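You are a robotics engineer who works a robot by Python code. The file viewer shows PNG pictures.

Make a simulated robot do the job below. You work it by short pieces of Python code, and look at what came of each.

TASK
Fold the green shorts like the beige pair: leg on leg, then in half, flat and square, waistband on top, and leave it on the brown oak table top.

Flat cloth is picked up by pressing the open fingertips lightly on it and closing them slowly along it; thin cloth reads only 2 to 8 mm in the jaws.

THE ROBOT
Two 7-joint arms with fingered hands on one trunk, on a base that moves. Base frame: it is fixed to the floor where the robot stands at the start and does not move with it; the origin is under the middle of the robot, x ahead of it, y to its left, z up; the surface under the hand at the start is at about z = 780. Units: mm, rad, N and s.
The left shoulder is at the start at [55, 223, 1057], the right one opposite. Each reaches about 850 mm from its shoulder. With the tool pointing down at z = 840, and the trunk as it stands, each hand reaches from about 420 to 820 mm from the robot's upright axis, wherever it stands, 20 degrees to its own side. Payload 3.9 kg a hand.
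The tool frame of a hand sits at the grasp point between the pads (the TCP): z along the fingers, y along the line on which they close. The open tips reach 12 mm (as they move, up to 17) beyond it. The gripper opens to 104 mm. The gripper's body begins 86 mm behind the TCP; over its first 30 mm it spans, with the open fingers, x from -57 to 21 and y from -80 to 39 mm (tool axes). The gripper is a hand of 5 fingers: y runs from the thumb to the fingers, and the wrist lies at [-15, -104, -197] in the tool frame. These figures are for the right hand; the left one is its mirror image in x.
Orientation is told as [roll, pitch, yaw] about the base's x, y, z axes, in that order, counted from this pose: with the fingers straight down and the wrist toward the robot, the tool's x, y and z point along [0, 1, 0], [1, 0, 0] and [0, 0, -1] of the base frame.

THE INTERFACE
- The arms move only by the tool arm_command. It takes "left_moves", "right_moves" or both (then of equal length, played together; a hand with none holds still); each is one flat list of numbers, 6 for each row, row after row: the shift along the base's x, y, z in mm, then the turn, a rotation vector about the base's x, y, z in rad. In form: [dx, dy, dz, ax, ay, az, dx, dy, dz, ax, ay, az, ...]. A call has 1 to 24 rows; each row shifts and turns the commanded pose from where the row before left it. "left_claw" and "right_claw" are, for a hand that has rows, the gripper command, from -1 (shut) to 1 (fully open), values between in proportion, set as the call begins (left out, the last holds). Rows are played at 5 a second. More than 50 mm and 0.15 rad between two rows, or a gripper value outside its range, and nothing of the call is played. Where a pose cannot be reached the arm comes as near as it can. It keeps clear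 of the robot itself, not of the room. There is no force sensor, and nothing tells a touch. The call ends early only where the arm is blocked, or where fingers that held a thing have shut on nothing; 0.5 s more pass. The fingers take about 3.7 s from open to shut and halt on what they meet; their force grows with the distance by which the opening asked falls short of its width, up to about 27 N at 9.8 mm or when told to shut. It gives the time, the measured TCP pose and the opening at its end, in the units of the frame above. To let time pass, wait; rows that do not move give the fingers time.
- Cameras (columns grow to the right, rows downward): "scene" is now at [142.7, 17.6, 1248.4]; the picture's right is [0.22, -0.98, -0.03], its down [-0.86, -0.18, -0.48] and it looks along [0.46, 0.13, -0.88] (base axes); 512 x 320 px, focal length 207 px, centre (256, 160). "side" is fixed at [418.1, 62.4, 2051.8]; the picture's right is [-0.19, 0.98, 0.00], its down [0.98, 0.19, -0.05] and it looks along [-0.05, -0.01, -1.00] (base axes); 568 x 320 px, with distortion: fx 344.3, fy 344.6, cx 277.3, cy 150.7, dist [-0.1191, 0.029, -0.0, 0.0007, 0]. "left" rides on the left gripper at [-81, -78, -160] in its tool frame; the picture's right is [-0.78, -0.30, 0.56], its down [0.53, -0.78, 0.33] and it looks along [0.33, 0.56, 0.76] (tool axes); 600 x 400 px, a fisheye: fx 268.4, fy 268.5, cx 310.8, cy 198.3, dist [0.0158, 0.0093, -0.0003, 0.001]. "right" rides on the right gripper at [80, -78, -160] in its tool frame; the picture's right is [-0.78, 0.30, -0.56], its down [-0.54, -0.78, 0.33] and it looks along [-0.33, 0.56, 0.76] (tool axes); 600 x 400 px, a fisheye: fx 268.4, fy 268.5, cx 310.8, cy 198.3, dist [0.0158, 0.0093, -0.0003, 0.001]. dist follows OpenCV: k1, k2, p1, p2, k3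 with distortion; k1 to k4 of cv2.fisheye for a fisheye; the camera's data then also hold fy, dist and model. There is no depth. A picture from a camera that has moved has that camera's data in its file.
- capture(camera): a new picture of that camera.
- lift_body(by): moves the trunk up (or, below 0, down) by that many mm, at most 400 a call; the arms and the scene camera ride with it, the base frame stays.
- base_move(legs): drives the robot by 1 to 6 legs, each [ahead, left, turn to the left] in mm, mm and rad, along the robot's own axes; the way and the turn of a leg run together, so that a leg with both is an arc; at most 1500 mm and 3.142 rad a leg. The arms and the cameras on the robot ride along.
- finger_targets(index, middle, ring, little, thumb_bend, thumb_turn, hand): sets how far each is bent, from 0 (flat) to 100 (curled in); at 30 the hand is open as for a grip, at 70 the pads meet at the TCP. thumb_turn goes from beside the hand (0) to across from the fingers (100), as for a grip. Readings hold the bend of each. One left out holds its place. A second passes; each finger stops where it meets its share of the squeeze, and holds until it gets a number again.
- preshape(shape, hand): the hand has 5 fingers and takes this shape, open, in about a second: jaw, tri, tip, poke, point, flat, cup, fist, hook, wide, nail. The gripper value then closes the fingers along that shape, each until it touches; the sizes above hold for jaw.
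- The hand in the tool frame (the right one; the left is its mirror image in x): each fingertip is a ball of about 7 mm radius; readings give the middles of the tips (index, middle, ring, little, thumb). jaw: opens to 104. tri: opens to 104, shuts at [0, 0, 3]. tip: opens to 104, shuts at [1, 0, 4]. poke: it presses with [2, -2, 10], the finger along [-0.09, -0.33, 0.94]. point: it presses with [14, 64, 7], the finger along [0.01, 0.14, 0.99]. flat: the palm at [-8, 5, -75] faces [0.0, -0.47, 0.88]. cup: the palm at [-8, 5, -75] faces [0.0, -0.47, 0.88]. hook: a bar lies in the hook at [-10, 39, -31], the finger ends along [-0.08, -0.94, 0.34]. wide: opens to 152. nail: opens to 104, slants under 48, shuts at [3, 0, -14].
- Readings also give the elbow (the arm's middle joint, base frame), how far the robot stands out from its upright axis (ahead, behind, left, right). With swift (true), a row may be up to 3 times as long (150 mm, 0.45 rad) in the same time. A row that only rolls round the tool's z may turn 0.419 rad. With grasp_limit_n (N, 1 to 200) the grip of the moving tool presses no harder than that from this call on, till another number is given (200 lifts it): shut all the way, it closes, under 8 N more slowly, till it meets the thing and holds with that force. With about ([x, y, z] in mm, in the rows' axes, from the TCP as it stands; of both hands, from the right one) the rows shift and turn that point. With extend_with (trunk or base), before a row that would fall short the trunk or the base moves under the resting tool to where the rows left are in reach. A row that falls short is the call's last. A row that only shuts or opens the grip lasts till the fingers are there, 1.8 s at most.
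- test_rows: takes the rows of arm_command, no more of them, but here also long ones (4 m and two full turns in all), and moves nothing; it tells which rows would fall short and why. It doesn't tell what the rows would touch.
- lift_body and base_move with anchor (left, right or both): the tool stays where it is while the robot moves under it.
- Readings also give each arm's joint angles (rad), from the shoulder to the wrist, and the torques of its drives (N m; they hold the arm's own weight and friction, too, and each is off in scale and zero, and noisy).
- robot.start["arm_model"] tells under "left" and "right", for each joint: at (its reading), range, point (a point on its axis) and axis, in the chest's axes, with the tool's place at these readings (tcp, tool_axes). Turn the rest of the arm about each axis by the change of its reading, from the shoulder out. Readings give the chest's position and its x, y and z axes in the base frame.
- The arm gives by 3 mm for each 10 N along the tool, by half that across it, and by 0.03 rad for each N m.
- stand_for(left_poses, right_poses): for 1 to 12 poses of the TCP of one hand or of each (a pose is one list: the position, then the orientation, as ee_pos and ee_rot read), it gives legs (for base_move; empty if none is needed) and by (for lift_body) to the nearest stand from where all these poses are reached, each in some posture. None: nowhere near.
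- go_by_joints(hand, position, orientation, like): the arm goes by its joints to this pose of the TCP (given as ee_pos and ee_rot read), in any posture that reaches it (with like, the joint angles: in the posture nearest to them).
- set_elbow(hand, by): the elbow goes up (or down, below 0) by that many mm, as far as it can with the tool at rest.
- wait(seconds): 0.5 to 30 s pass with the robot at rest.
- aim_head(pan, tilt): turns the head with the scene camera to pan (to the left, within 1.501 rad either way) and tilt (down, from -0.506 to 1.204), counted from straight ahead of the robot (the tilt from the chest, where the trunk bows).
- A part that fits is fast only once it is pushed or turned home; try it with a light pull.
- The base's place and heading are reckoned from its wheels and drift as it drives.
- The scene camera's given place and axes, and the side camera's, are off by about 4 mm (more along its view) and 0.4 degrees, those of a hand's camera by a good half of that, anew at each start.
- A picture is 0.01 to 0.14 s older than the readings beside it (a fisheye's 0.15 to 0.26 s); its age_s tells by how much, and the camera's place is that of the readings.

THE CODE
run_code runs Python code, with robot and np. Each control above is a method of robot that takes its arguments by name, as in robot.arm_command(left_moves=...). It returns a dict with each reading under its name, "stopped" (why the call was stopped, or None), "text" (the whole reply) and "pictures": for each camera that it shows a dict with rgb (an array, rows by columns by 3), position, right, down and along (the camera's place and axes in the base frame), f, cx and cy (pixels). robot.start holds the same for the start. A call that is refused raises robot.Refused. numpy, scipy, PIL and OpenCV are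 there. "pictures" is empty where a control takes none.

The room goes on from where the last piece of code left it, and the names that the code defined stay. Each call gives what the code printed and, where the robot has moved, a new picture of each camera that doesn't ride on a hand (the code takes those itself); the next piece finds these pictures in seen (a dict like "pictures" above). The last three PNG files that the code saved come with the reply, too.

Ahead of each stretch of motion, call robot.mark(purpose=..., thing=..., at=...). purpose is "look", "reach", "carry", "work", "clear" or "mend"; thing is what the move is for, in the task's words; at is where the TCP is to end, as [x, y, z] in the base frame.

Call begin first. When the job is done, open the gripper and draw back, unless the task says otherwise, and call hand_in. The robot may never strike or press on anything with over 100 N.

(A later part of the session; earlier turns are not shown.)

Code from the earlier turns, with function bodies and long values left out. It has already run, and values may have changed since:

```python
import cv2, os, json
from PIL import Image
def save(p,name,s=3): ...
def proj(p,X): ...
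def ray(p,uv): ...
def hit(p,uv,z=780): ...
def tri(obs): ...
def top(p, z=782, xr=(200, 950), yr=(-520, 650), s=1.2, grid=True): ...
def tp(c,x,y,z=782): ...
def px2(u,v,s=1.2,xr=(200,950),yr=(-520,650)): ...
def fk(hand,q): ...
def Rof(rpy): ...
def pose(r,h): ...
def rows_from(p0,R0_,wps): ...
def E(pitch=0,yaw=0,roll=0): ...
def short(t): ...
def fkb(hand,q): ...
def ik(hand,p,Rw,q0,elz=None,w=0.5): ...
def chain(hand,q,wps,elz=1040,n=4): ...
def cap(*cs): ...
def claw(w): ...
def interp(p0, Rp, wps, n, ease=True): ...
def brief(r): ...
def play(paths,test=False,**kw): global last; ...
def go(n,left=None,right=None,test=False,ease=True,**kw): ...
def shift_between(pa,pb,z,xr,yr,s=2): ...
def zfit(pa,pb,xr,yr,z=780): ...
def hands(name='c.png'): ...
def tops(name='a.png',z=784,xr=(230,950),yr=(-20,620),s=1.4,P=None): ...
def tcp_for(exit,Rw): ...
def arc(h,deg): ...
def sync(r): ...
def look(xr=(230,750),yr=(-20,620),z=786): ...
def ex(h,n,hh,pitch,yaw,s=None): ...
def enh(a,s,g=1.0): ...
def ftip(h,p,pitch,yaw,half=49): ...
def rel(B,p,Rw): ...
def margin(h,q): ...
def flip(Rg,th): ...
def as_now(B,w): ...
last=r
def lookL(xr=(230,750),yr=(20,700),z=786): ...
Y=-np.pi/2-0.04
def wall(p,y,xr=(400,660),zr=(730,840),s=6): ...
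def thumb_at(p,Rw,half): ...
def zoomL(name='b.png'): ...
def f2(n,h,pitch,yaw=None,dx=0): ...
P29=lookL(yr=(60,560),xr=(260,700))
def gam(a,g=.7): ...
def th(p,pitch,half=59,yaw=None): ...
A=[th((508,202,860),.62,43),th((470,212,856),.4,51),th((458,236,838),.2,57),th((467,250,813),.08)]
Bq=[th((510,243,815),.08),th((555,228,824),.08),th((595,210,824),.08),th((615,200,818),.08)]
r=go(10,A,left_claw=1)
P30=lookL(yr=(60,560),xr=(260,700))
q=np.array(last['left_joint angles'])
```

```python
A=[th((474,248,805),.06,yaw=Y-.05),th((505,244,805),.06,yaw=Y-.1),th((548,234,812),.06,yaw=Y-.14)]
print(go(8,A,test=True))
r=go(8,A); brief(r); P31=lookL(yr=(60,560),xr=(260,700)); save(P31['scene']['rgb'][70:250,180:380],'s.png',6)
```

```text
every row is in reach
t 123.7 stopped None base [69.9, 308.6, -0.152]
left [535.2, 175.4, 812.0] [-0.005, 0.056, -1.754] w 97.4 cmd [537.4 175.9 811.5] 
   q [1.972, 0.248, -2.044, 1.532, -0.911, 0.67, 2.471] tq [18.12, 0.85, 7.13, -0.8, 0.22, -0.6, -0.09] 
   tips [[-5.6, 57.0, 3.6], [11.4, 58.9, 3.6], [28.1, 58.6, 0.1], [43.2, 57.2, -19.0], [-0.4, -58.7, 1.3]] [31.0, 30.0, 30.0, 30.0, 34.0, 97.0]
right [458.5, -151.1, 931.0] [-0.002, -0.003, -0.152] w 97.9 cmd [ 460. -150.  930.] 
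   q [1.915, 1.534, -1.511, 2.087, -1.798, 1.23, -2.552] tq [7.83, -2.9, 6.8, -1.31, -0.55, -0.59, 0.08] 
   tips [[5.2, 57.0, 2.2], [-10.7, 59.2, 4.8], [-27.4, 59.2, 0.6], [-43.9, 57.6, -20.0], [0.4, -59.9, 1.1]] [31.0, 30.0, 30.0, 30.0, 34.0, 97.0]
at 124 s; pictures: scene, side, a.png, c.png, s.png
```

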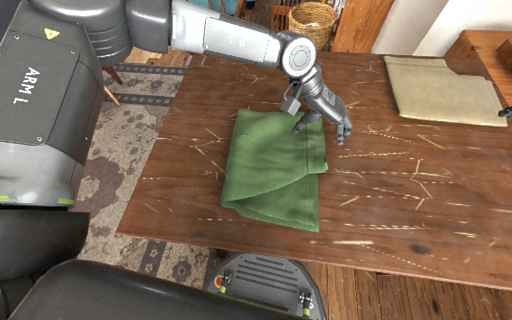

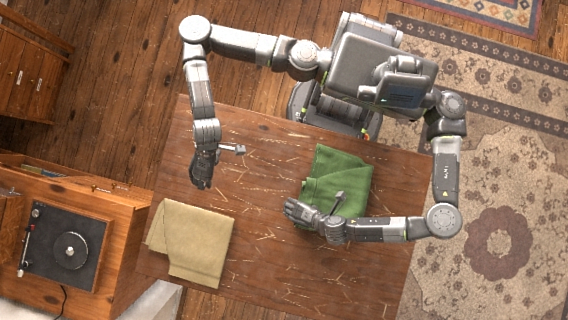

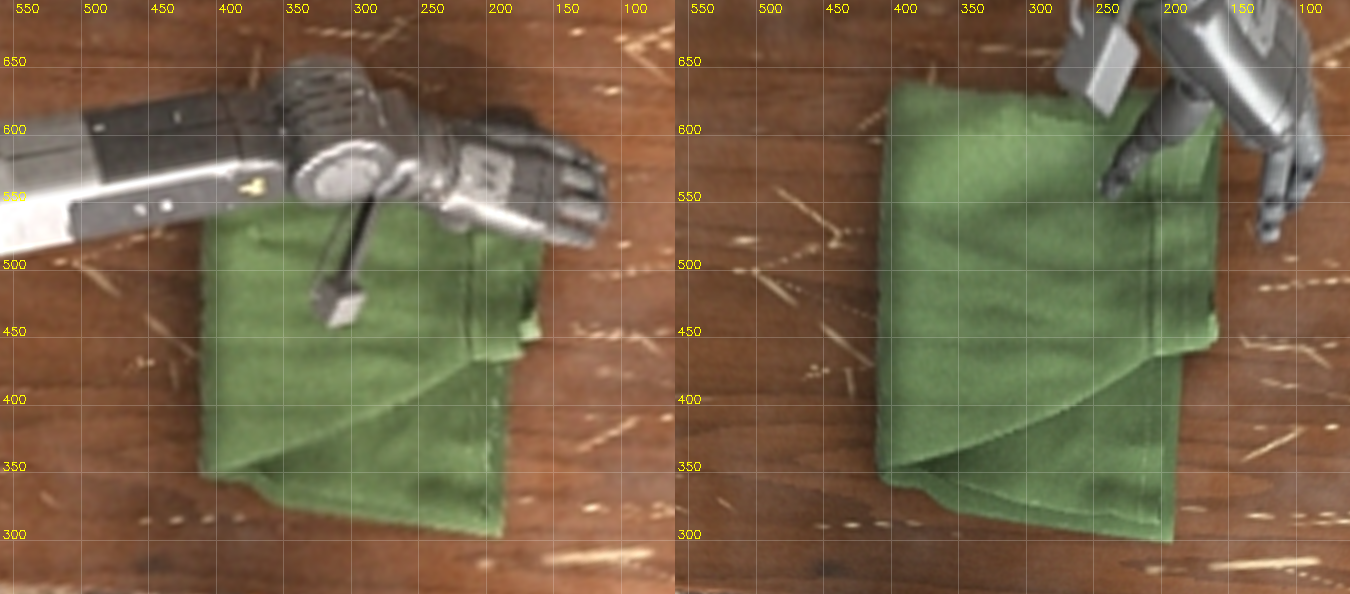

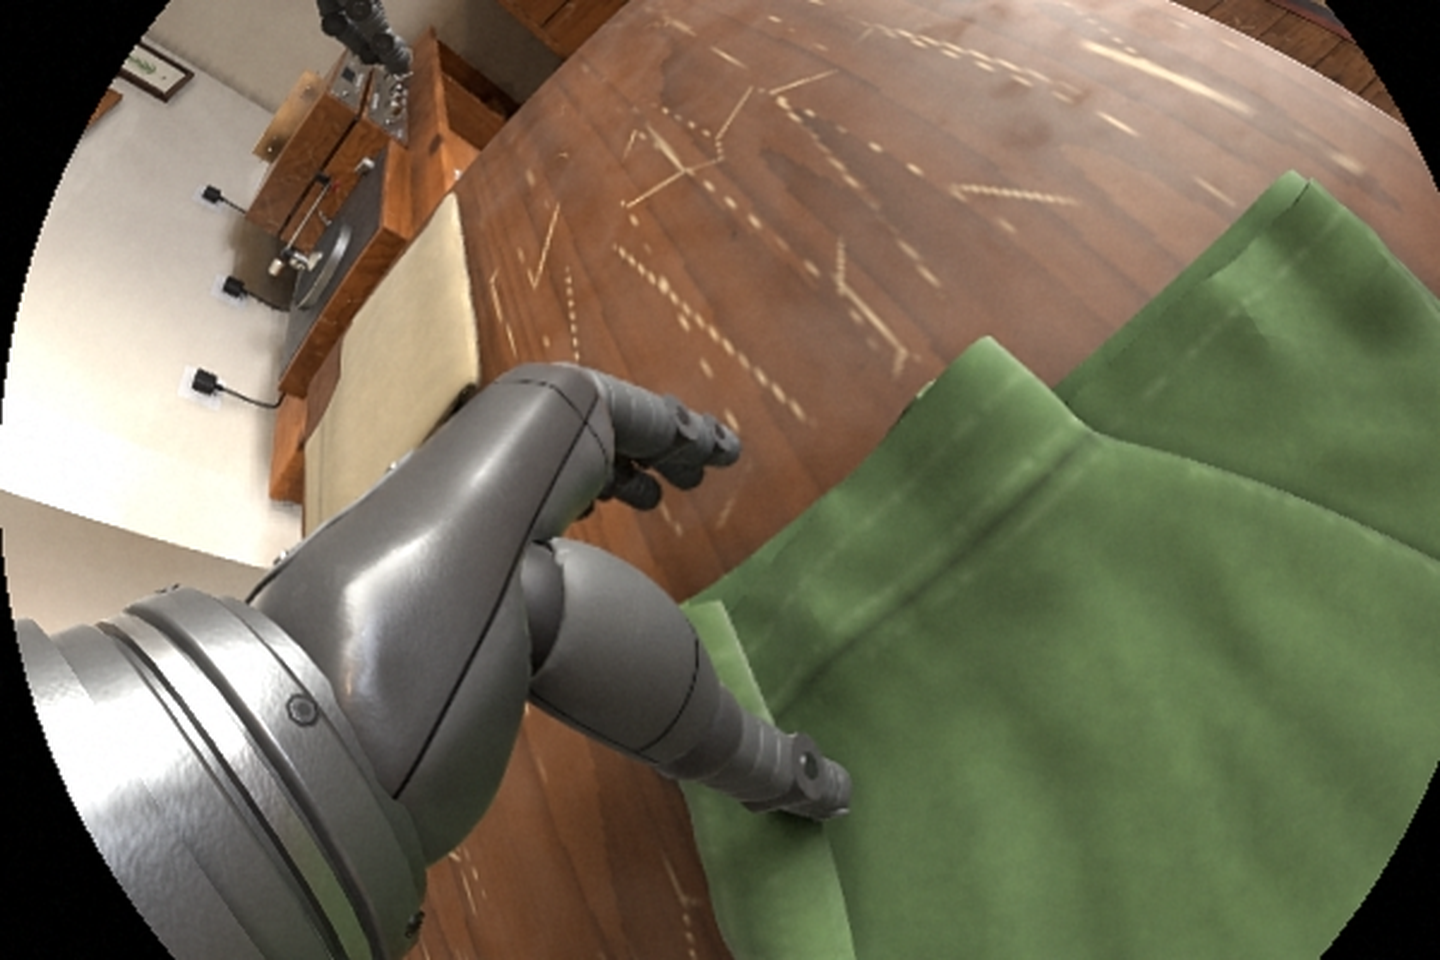

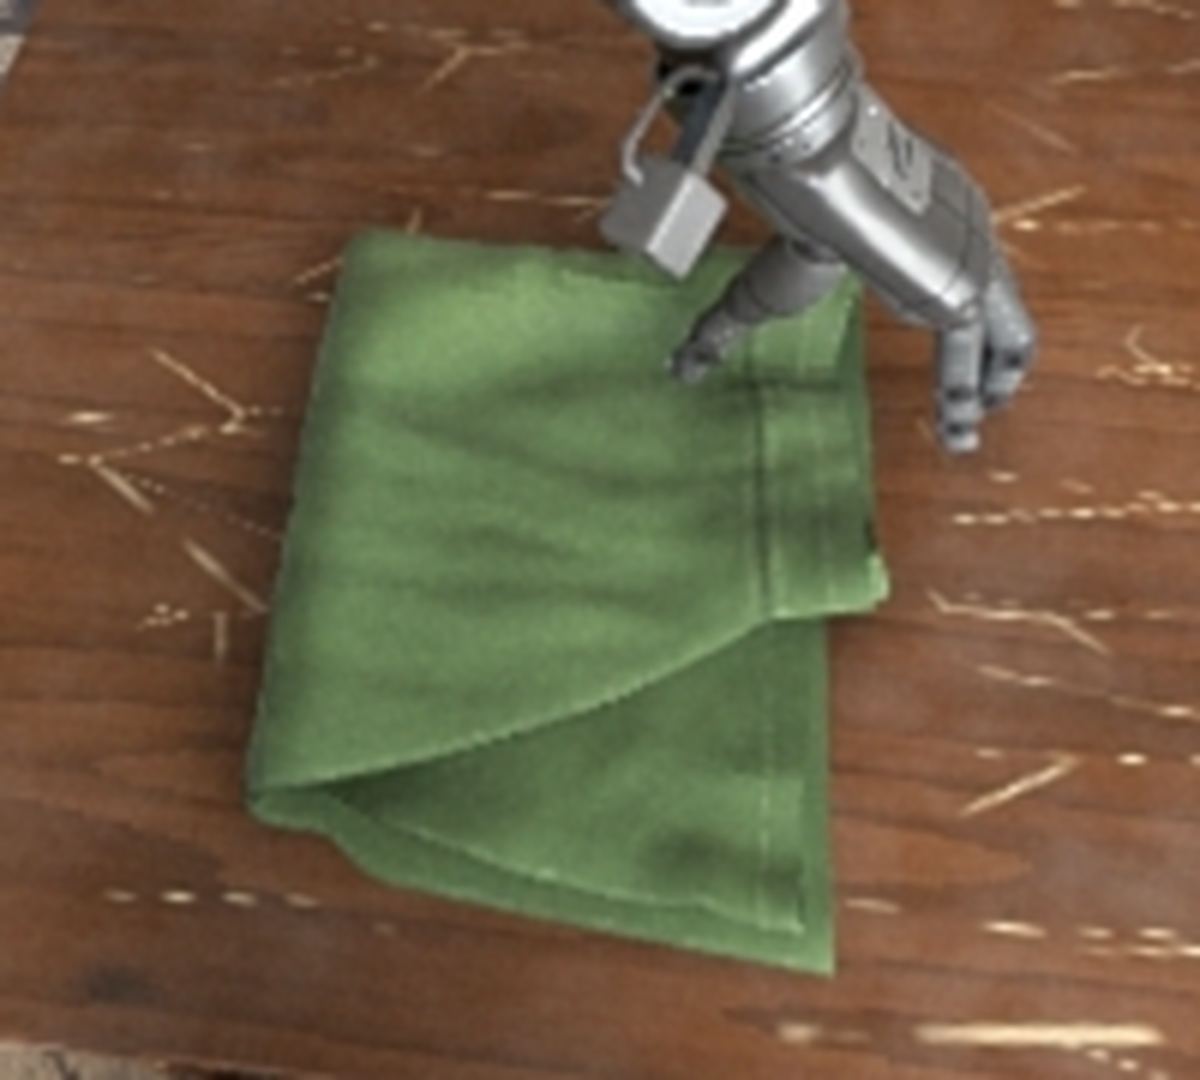

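```python
A=[th((575,220,819),.06,yaw=Y-.15),th((592,207,817),.06,yaw=Y-.15),th((598,202,804),.06,yaw=Y-.15)]
r=go(7,A); brief(r); P32=lookL(yr=(60,560),xr=(260,700)); save(P32['scene']['rgb'][70:250,180:380],'s.png',6)
```

```text
t 128.0 stopped None base [69.9, 308.6, -0.152]
left [585.0, 143.1, 804.7] [0.0, 0.059, -1.761] w 97.4 cmd [586.8 144.  803.5] 
   q [1.866, 0.124, -1.972, 1.206, -0.853, 0.812, 2.313] tq [18.95, 0.55, 6.36, -0.57, 0.26, -0.58, -0.01] 
   tips [[-5.6, 57.0, 3.6], [11.4, 58.9, 3.6], [28.1, 58.6, 0.1], [43.2, 57.2, -19.0], [-0.3, -60.4, 0.6]] [31.0, 30.0, 30.0, 30.0, 34.0, 97.0]
right [458.5, -151.1, 931.0] [-0.002, -0.003, -0.152] w 97.9 cmd [ 460. -150.  930.] 
   q [1.915, 1.534, -1.511, 2.087, -1.798, 1.23, -2.552] tq [7.81, -2.84, 6.64, -1.27, -0.56, -0.64, 0.07] 
   tips [[5.2, 57.0, 2.2], [-10.7, 59.2, 4.8], [-27.4, 59.2, 0.6], [-43.9, 57.6, -20.0], [0.4, -59.9, 1.1]] [31.0, 30.0, 30.0, 30.0, 34.0, 97.0]
at 129 s; pictures: scene, side, a.png, c.png, s.png
```

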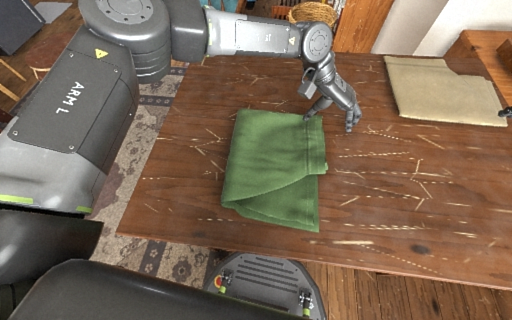

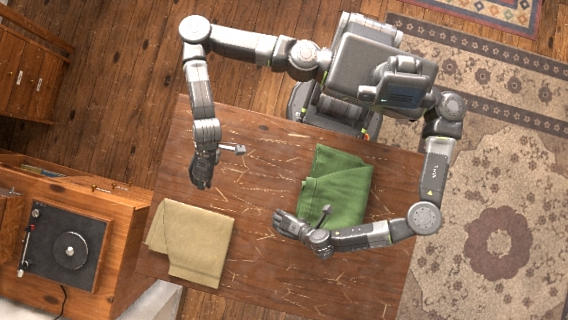

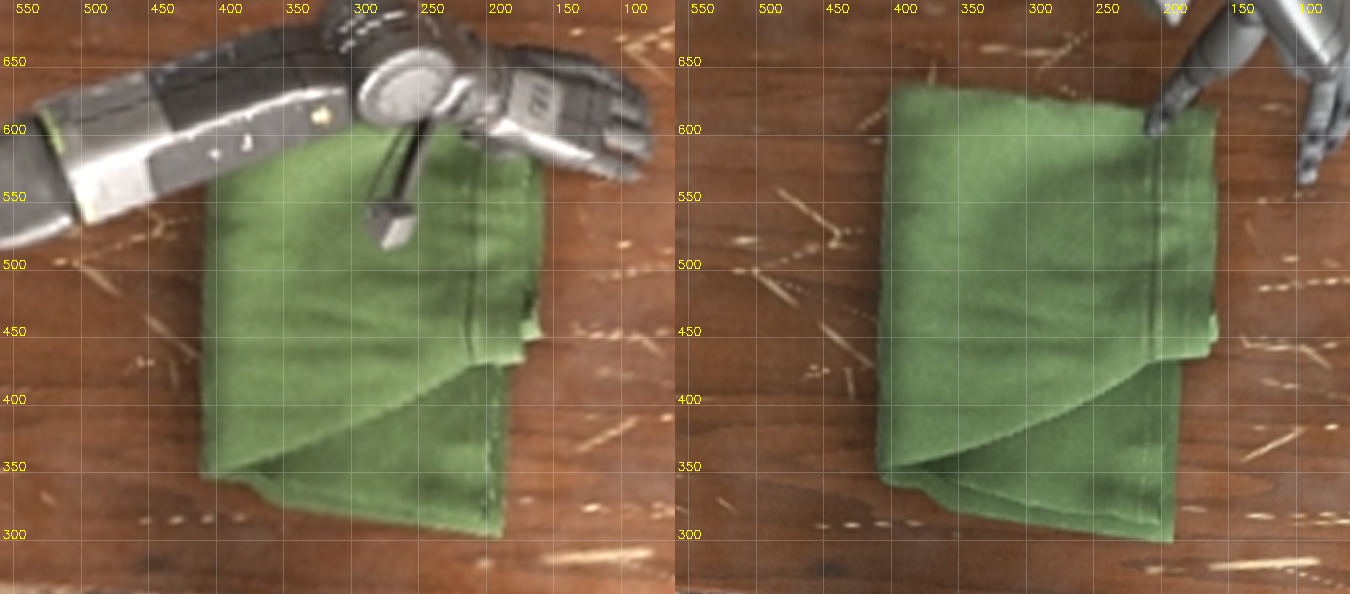

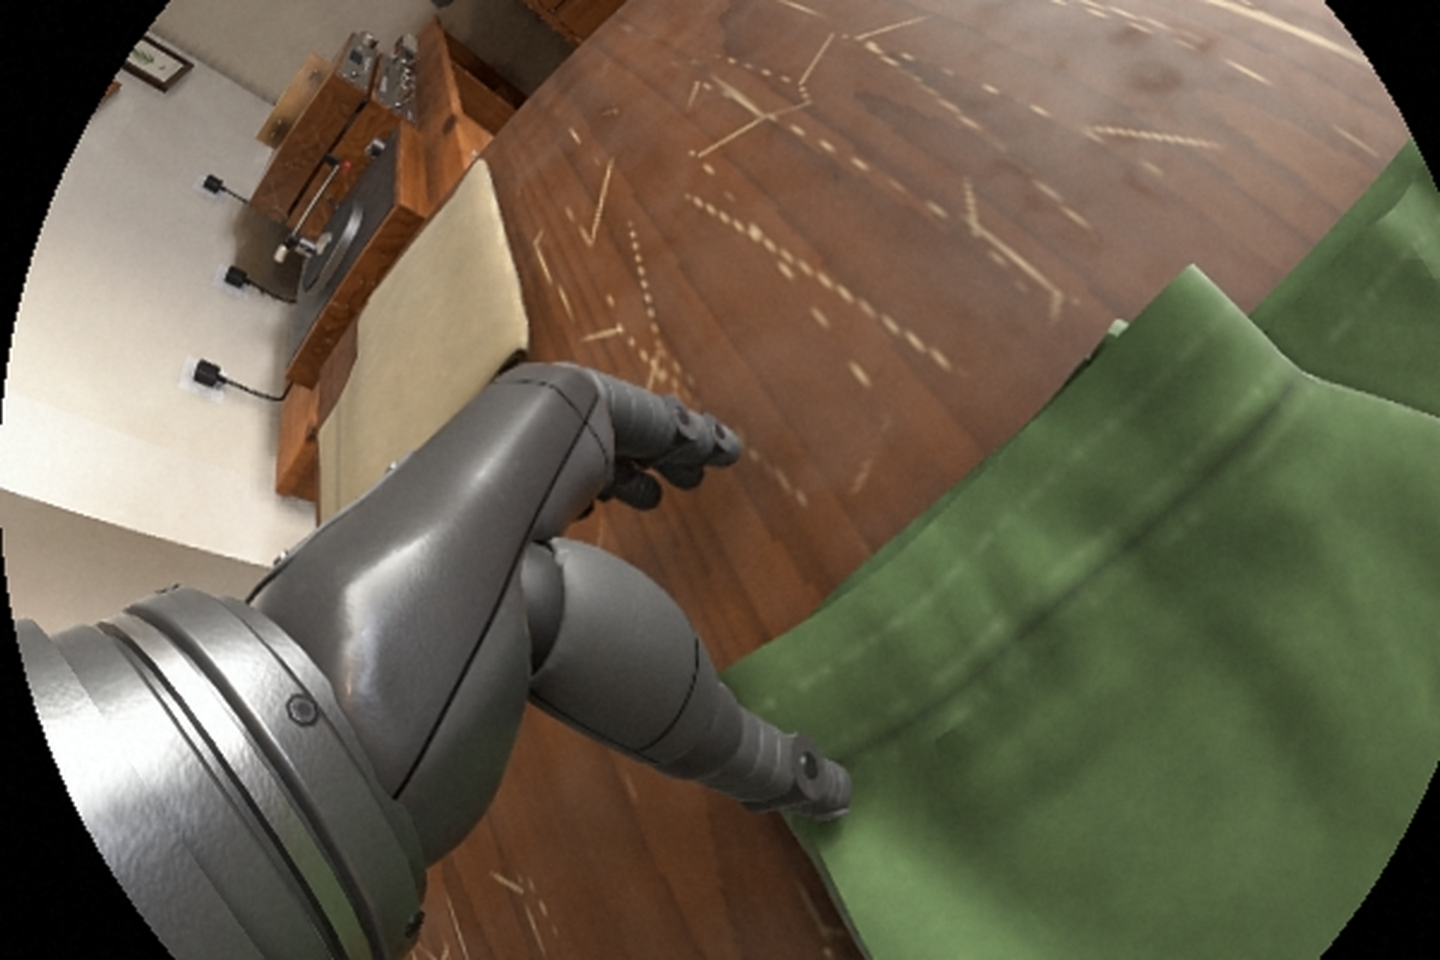

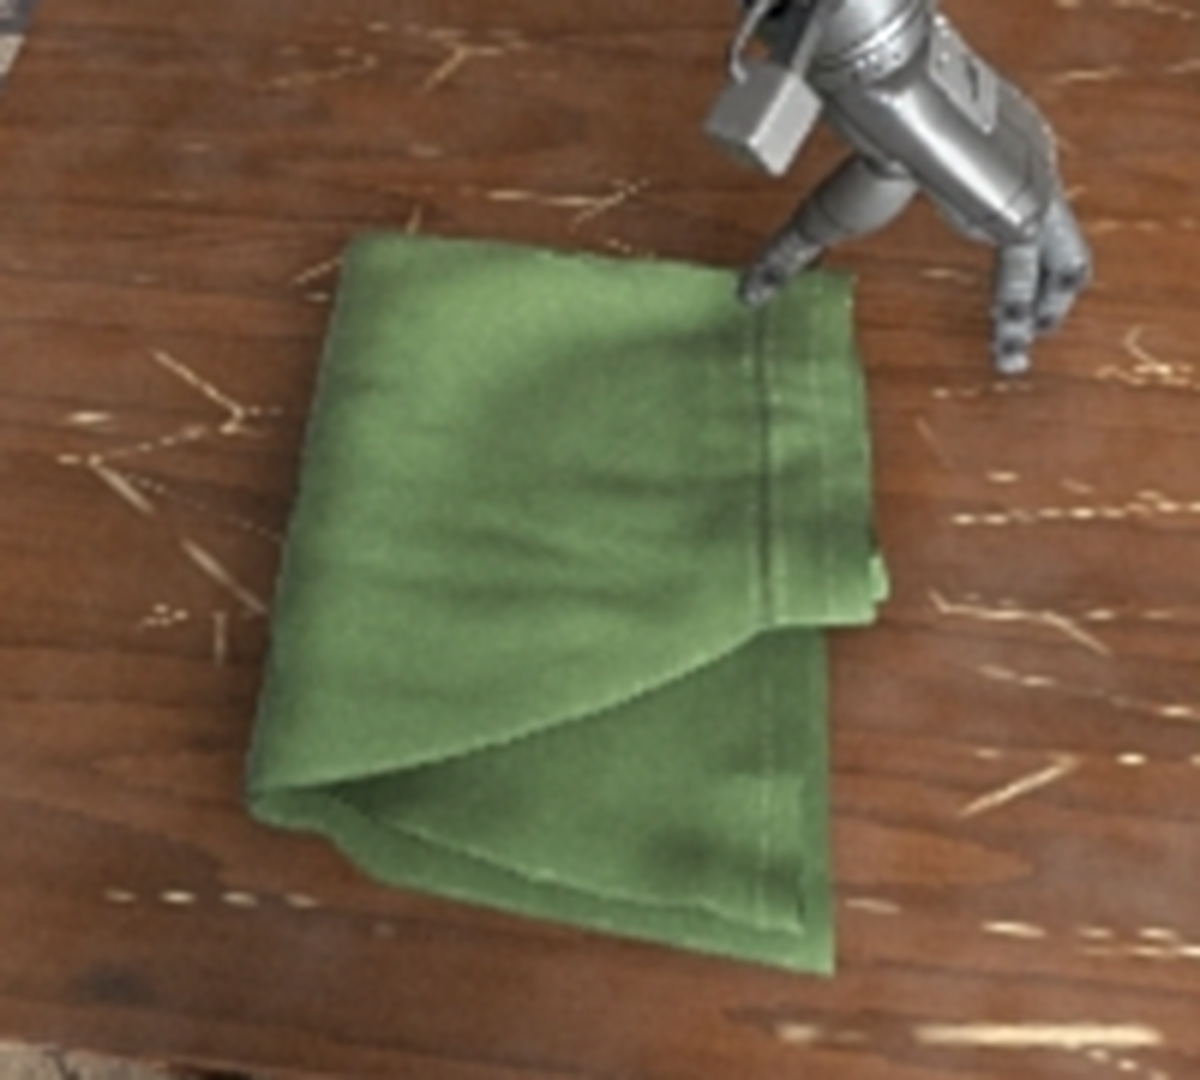

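```python
A=[th((598,203,835),.06,yaw=Y-.15),(np.array([620,250,900.]),E(0,-1.55)),(np.array([650,430,925.]),E(-.1,-1.3))]
print(go(12,A,test=True))
robot.mark(purpose="clear",thing="green shorts",at=[650,430,925])
r=go(12,A); brief(r); P33=lookL(yr=(60,560),xr=(260,700)); save(P33['scene']['rgb'][70:250,180:380],'s.png',6)
```

```text
every row is in reach
t 133.5 stopped None base [69.9, 308.6, -0.152]
left [648.4, 429.5, 925.7] [0.002, -0.098, -1.304] w 97.4 cmd [650. 430. 925.] 
   q [2.138, 0.932, -1.993, 1.571, -0.84, 0.888, 2.372] tq [15.11, -3.96, 7.61, -0.74, 0.4, -0.51, 0.05] 
   tips [[-5.6, 57.0, 3.6], [11.4, 58.9, 3.6], [28.1, 58.6, 0.1], [43.2, 57.2, -19.0], [-0.3, -60.4, 0.6]] [31.0, 30.0, 30.0, 30.0, 34.0, 97.0]
right [458.7, -150.7, 931.1] [-0.002, -0.003, -0.152] w 97.9 cmd [ 460. -150.  930.] 
   q [1.913, 1.534, -1.513, 2.082, -1.796, 1.227, -2.555] tq [7.38, -3.41, 6.66, -1.6, -0.6, -0.62, 0.07] 
   tips [[5.2, 57.0, 2.2], [-10.7, 59.2, 4.8], [-27.4, 59.2, 0.6], [-43.9, 57.6, -20.0], [0.4, -59.9, 1.1]] [31.0, 30.0, 30.0, 30.0, 34.0, 97.0]
at 134 s; pictures: scene, side, a.png, c.png, s.png
```

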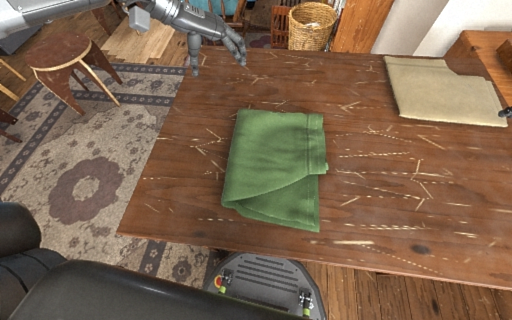

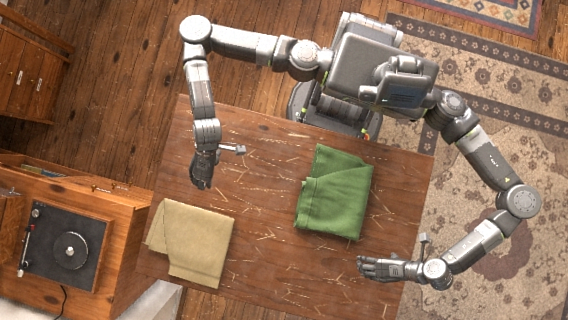

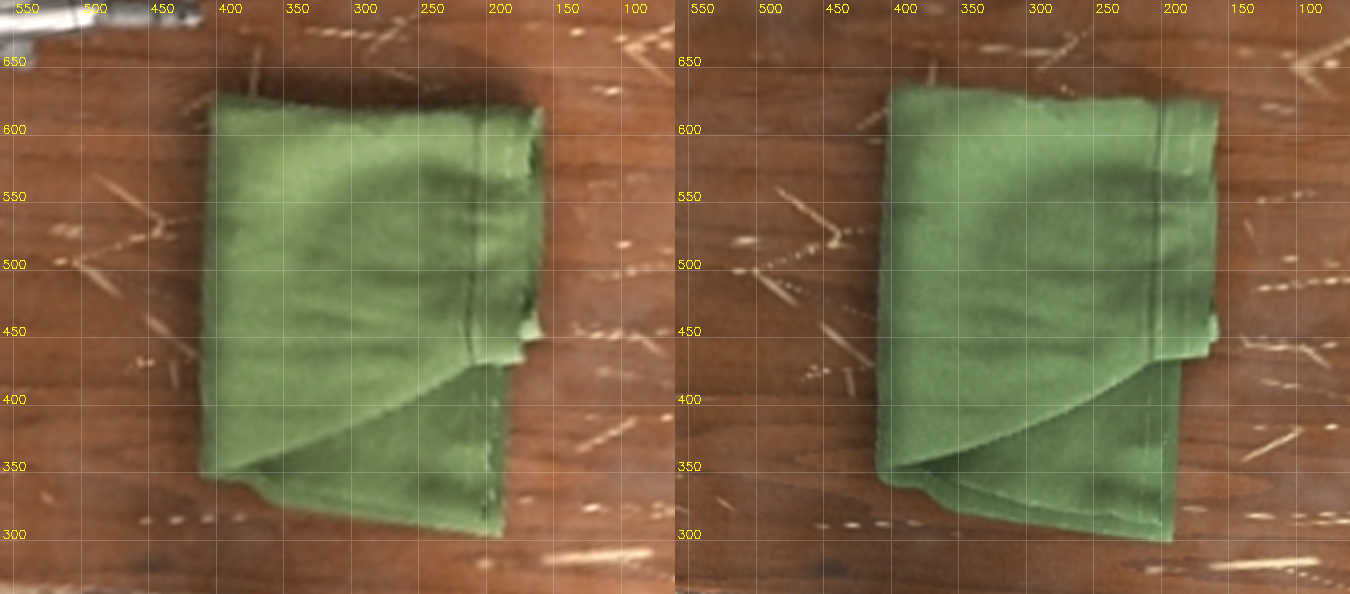

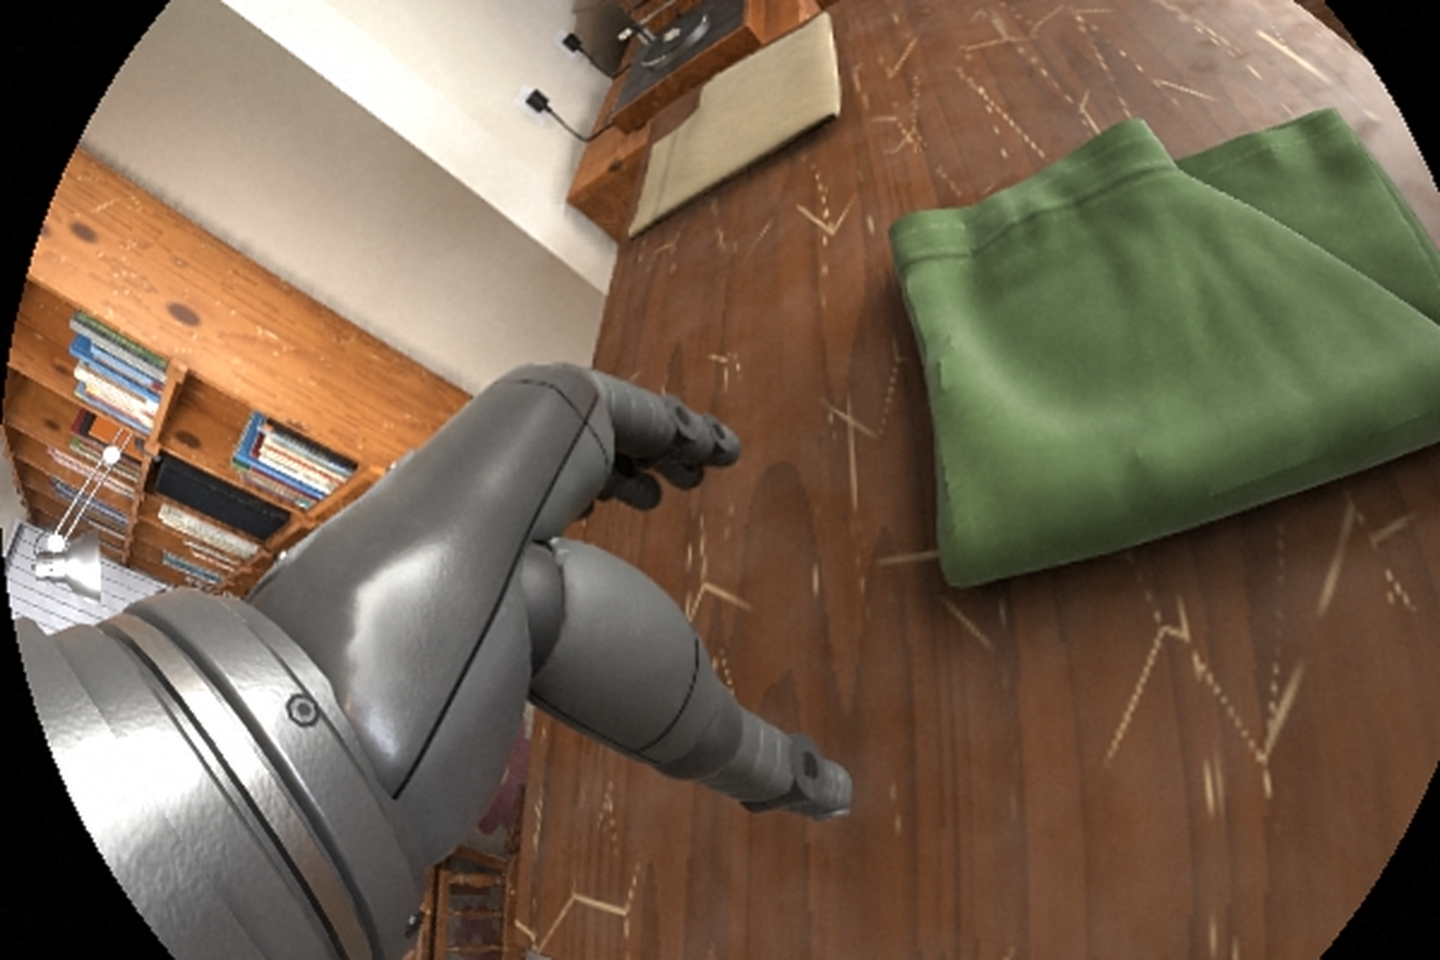

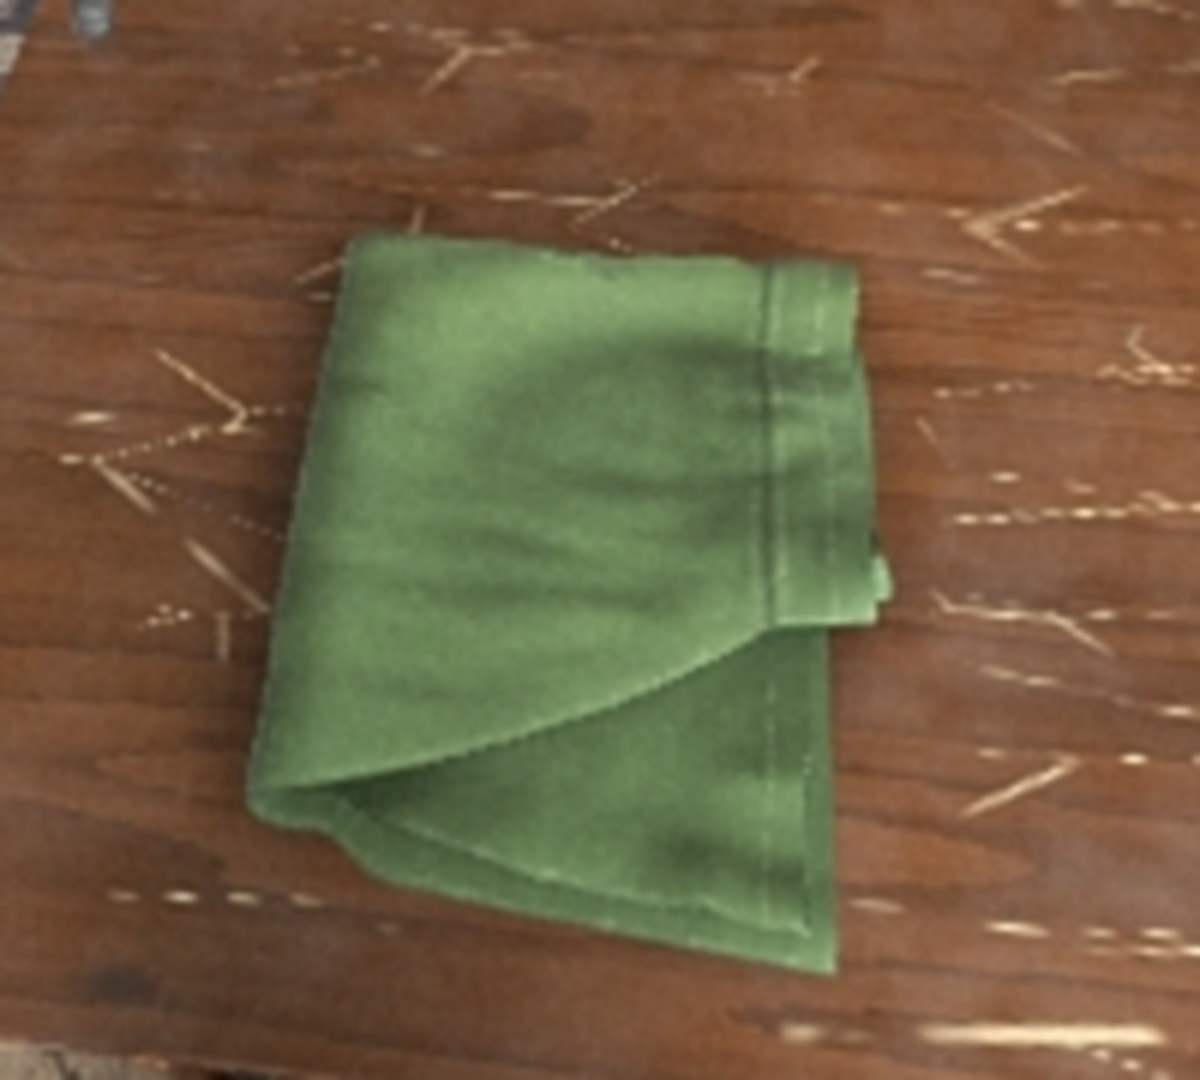

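```python
Pz=cap('left','right','scene','side')
l=Pz['left']; s_=Pz['scene']
def sweep(pa,pb,xr,yr,zs=range(776,850,2)):
    o=[]
    for z in zs:
        Aa=[cv2.cvtColor(top(p_,z,xr,yr,2,False),cv2.COLOR_RGB2GRAY).astype(np.float32) for p_ in (pa,pb)]
        Aa=[cv2.GaussianBlur(a,(0,0),3)-cv2.GaussianBlur(a,(0,0),14) for a in Aa]
        o.append((round(float(np.corrcoef(Aa[0].ravel(),Aa[1].ravel())[0,1]),2),z))
    return sorted(o)[::-1][:3]
print('table',sweep(l,s_,(640,700),(230,380),range(760,800,2)))
for nm,xr,yr in [('band far',(575,612),(175,225)),('band mid',(490,560),(175,225)),('band near',(440,480),(175,225)),('mid',(440,540),(240,330)),('far edge',(560,612),(240,370))]:
    print(nm,sweep(l,s_,xr,yr),sweep(l,Pz['side'],xr,yr))
Image.fromarray(np.hstack([enh(l['rgb'][30:260,350:600],4)])).save('a.png')
Image.fromarray(enh(Pz['right']['rgb'][20:230,0:400],4)).save('b.png')
Image.fromarray(top(Pz['side'],795,(250,930),(-400,450),1.6)).save('c.png')
```

```text
table [(0.07, 760), (0.06, 798), (0.04, 796)]
band far [(0.52, 776), (0.51, 778), (0.44, 780)] [(0.81, 814), (0.79, 816), (0.69, 812)]
band mid [(0.36, 800), (0.33, 798), (0.32, 802)] [(0.82, 812), (0.79, 810), (0.7, 814)]
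band near [(0.68, 816), (0.53, 814), (0.52, 818)] [(0.7, 814), (0.62, 812), (0.46, 816)]
mid [(0.7, 794), (0.66, 792), (0.64, 796)] [(0.89, 804), (0.88, 802), (0.87, 806)]
far edge [(0.58, 808), (0.57, 810), (0.56, 806)] [(0.85, 824), (0.85, 822), (0.84, 826)]
at 136 s; pictures: a.png, b.png, c.png
```

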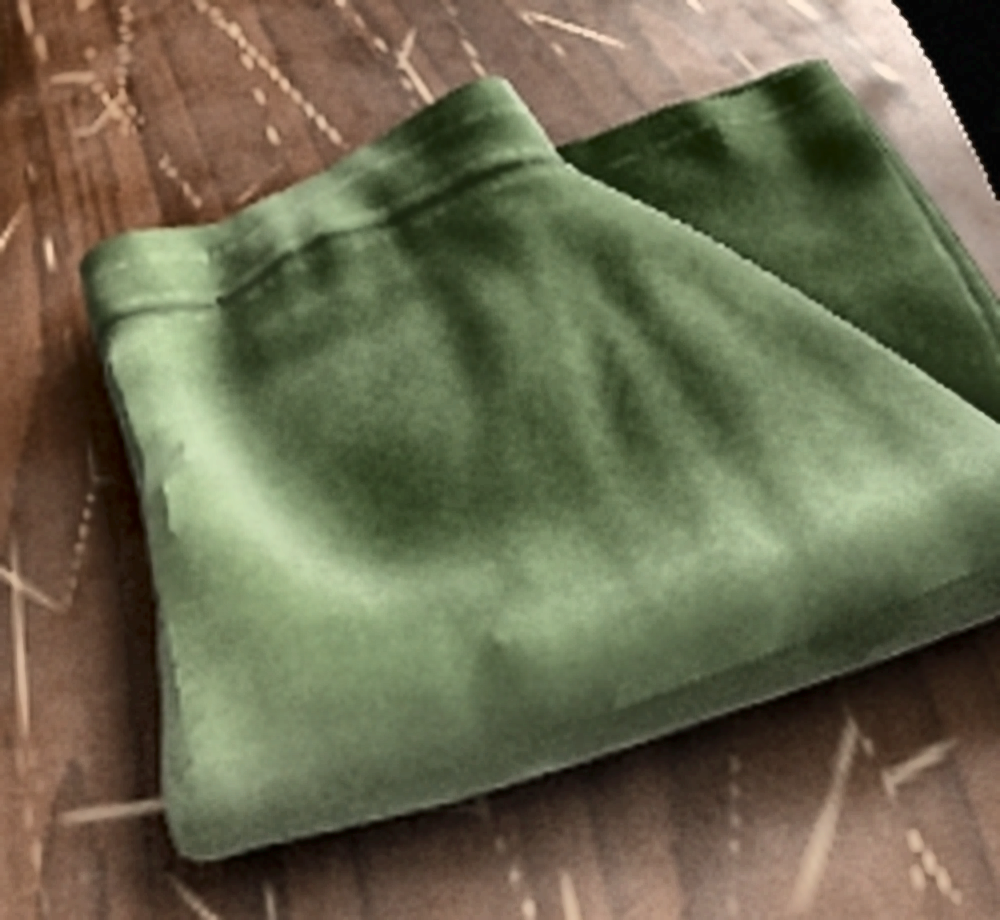

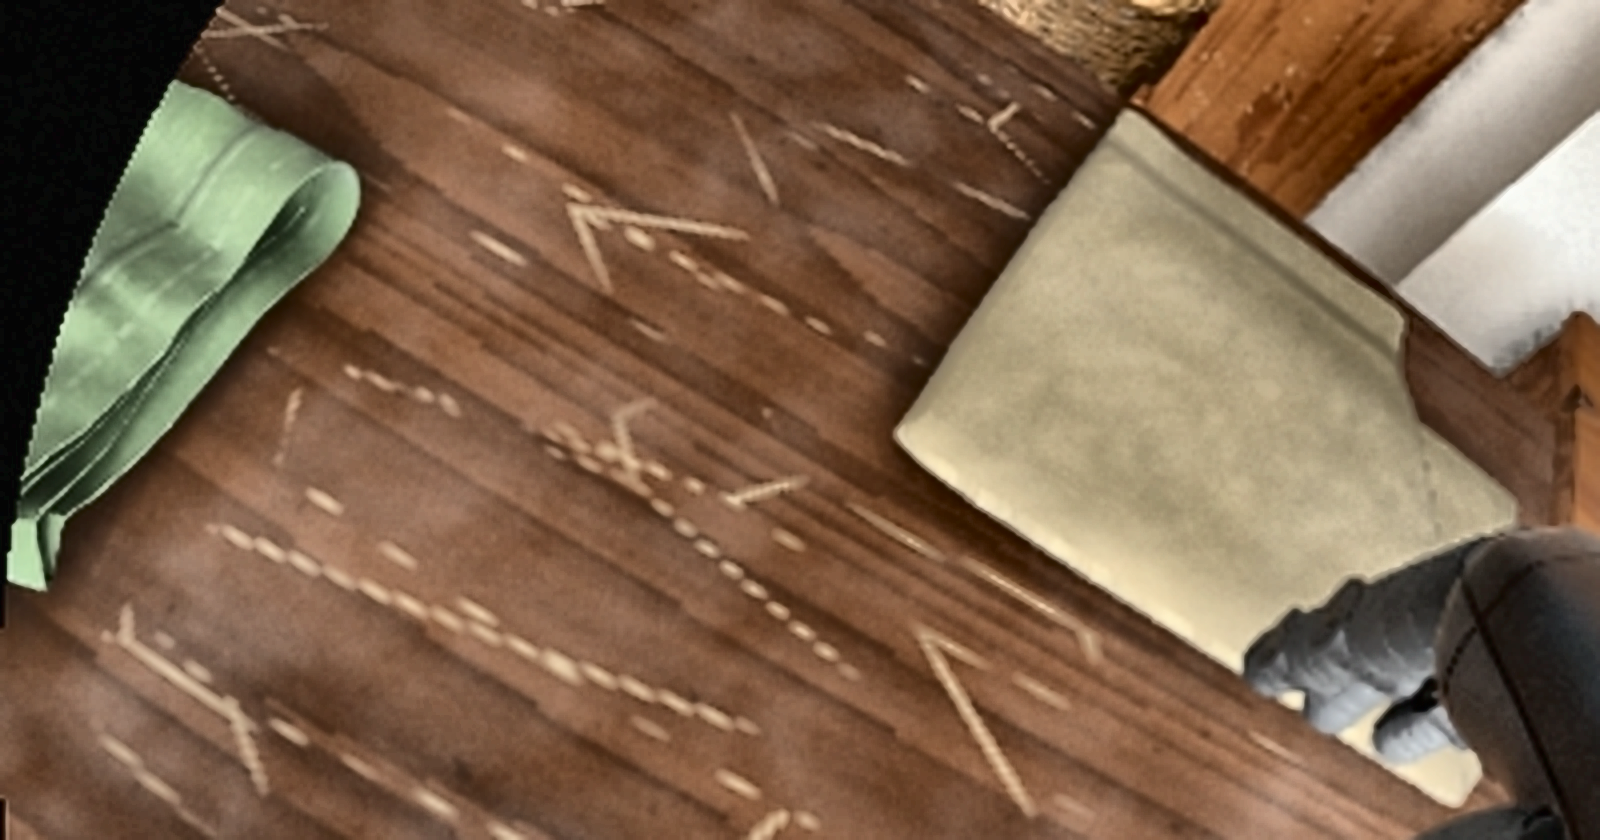

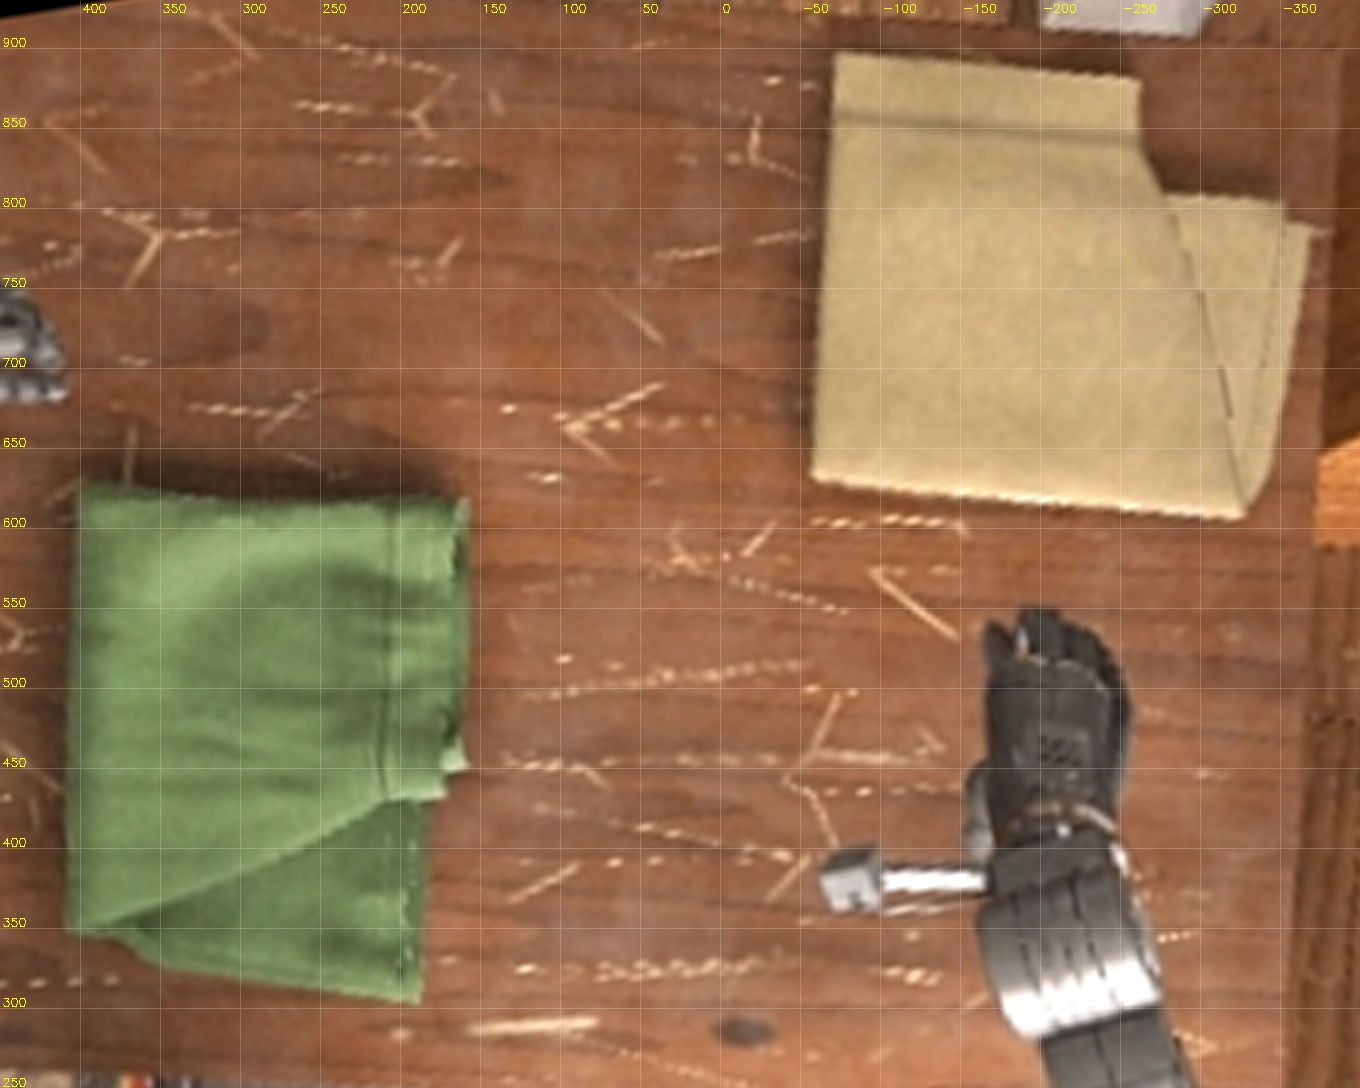

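Request:
hand_in()

```text
Handed in.
```

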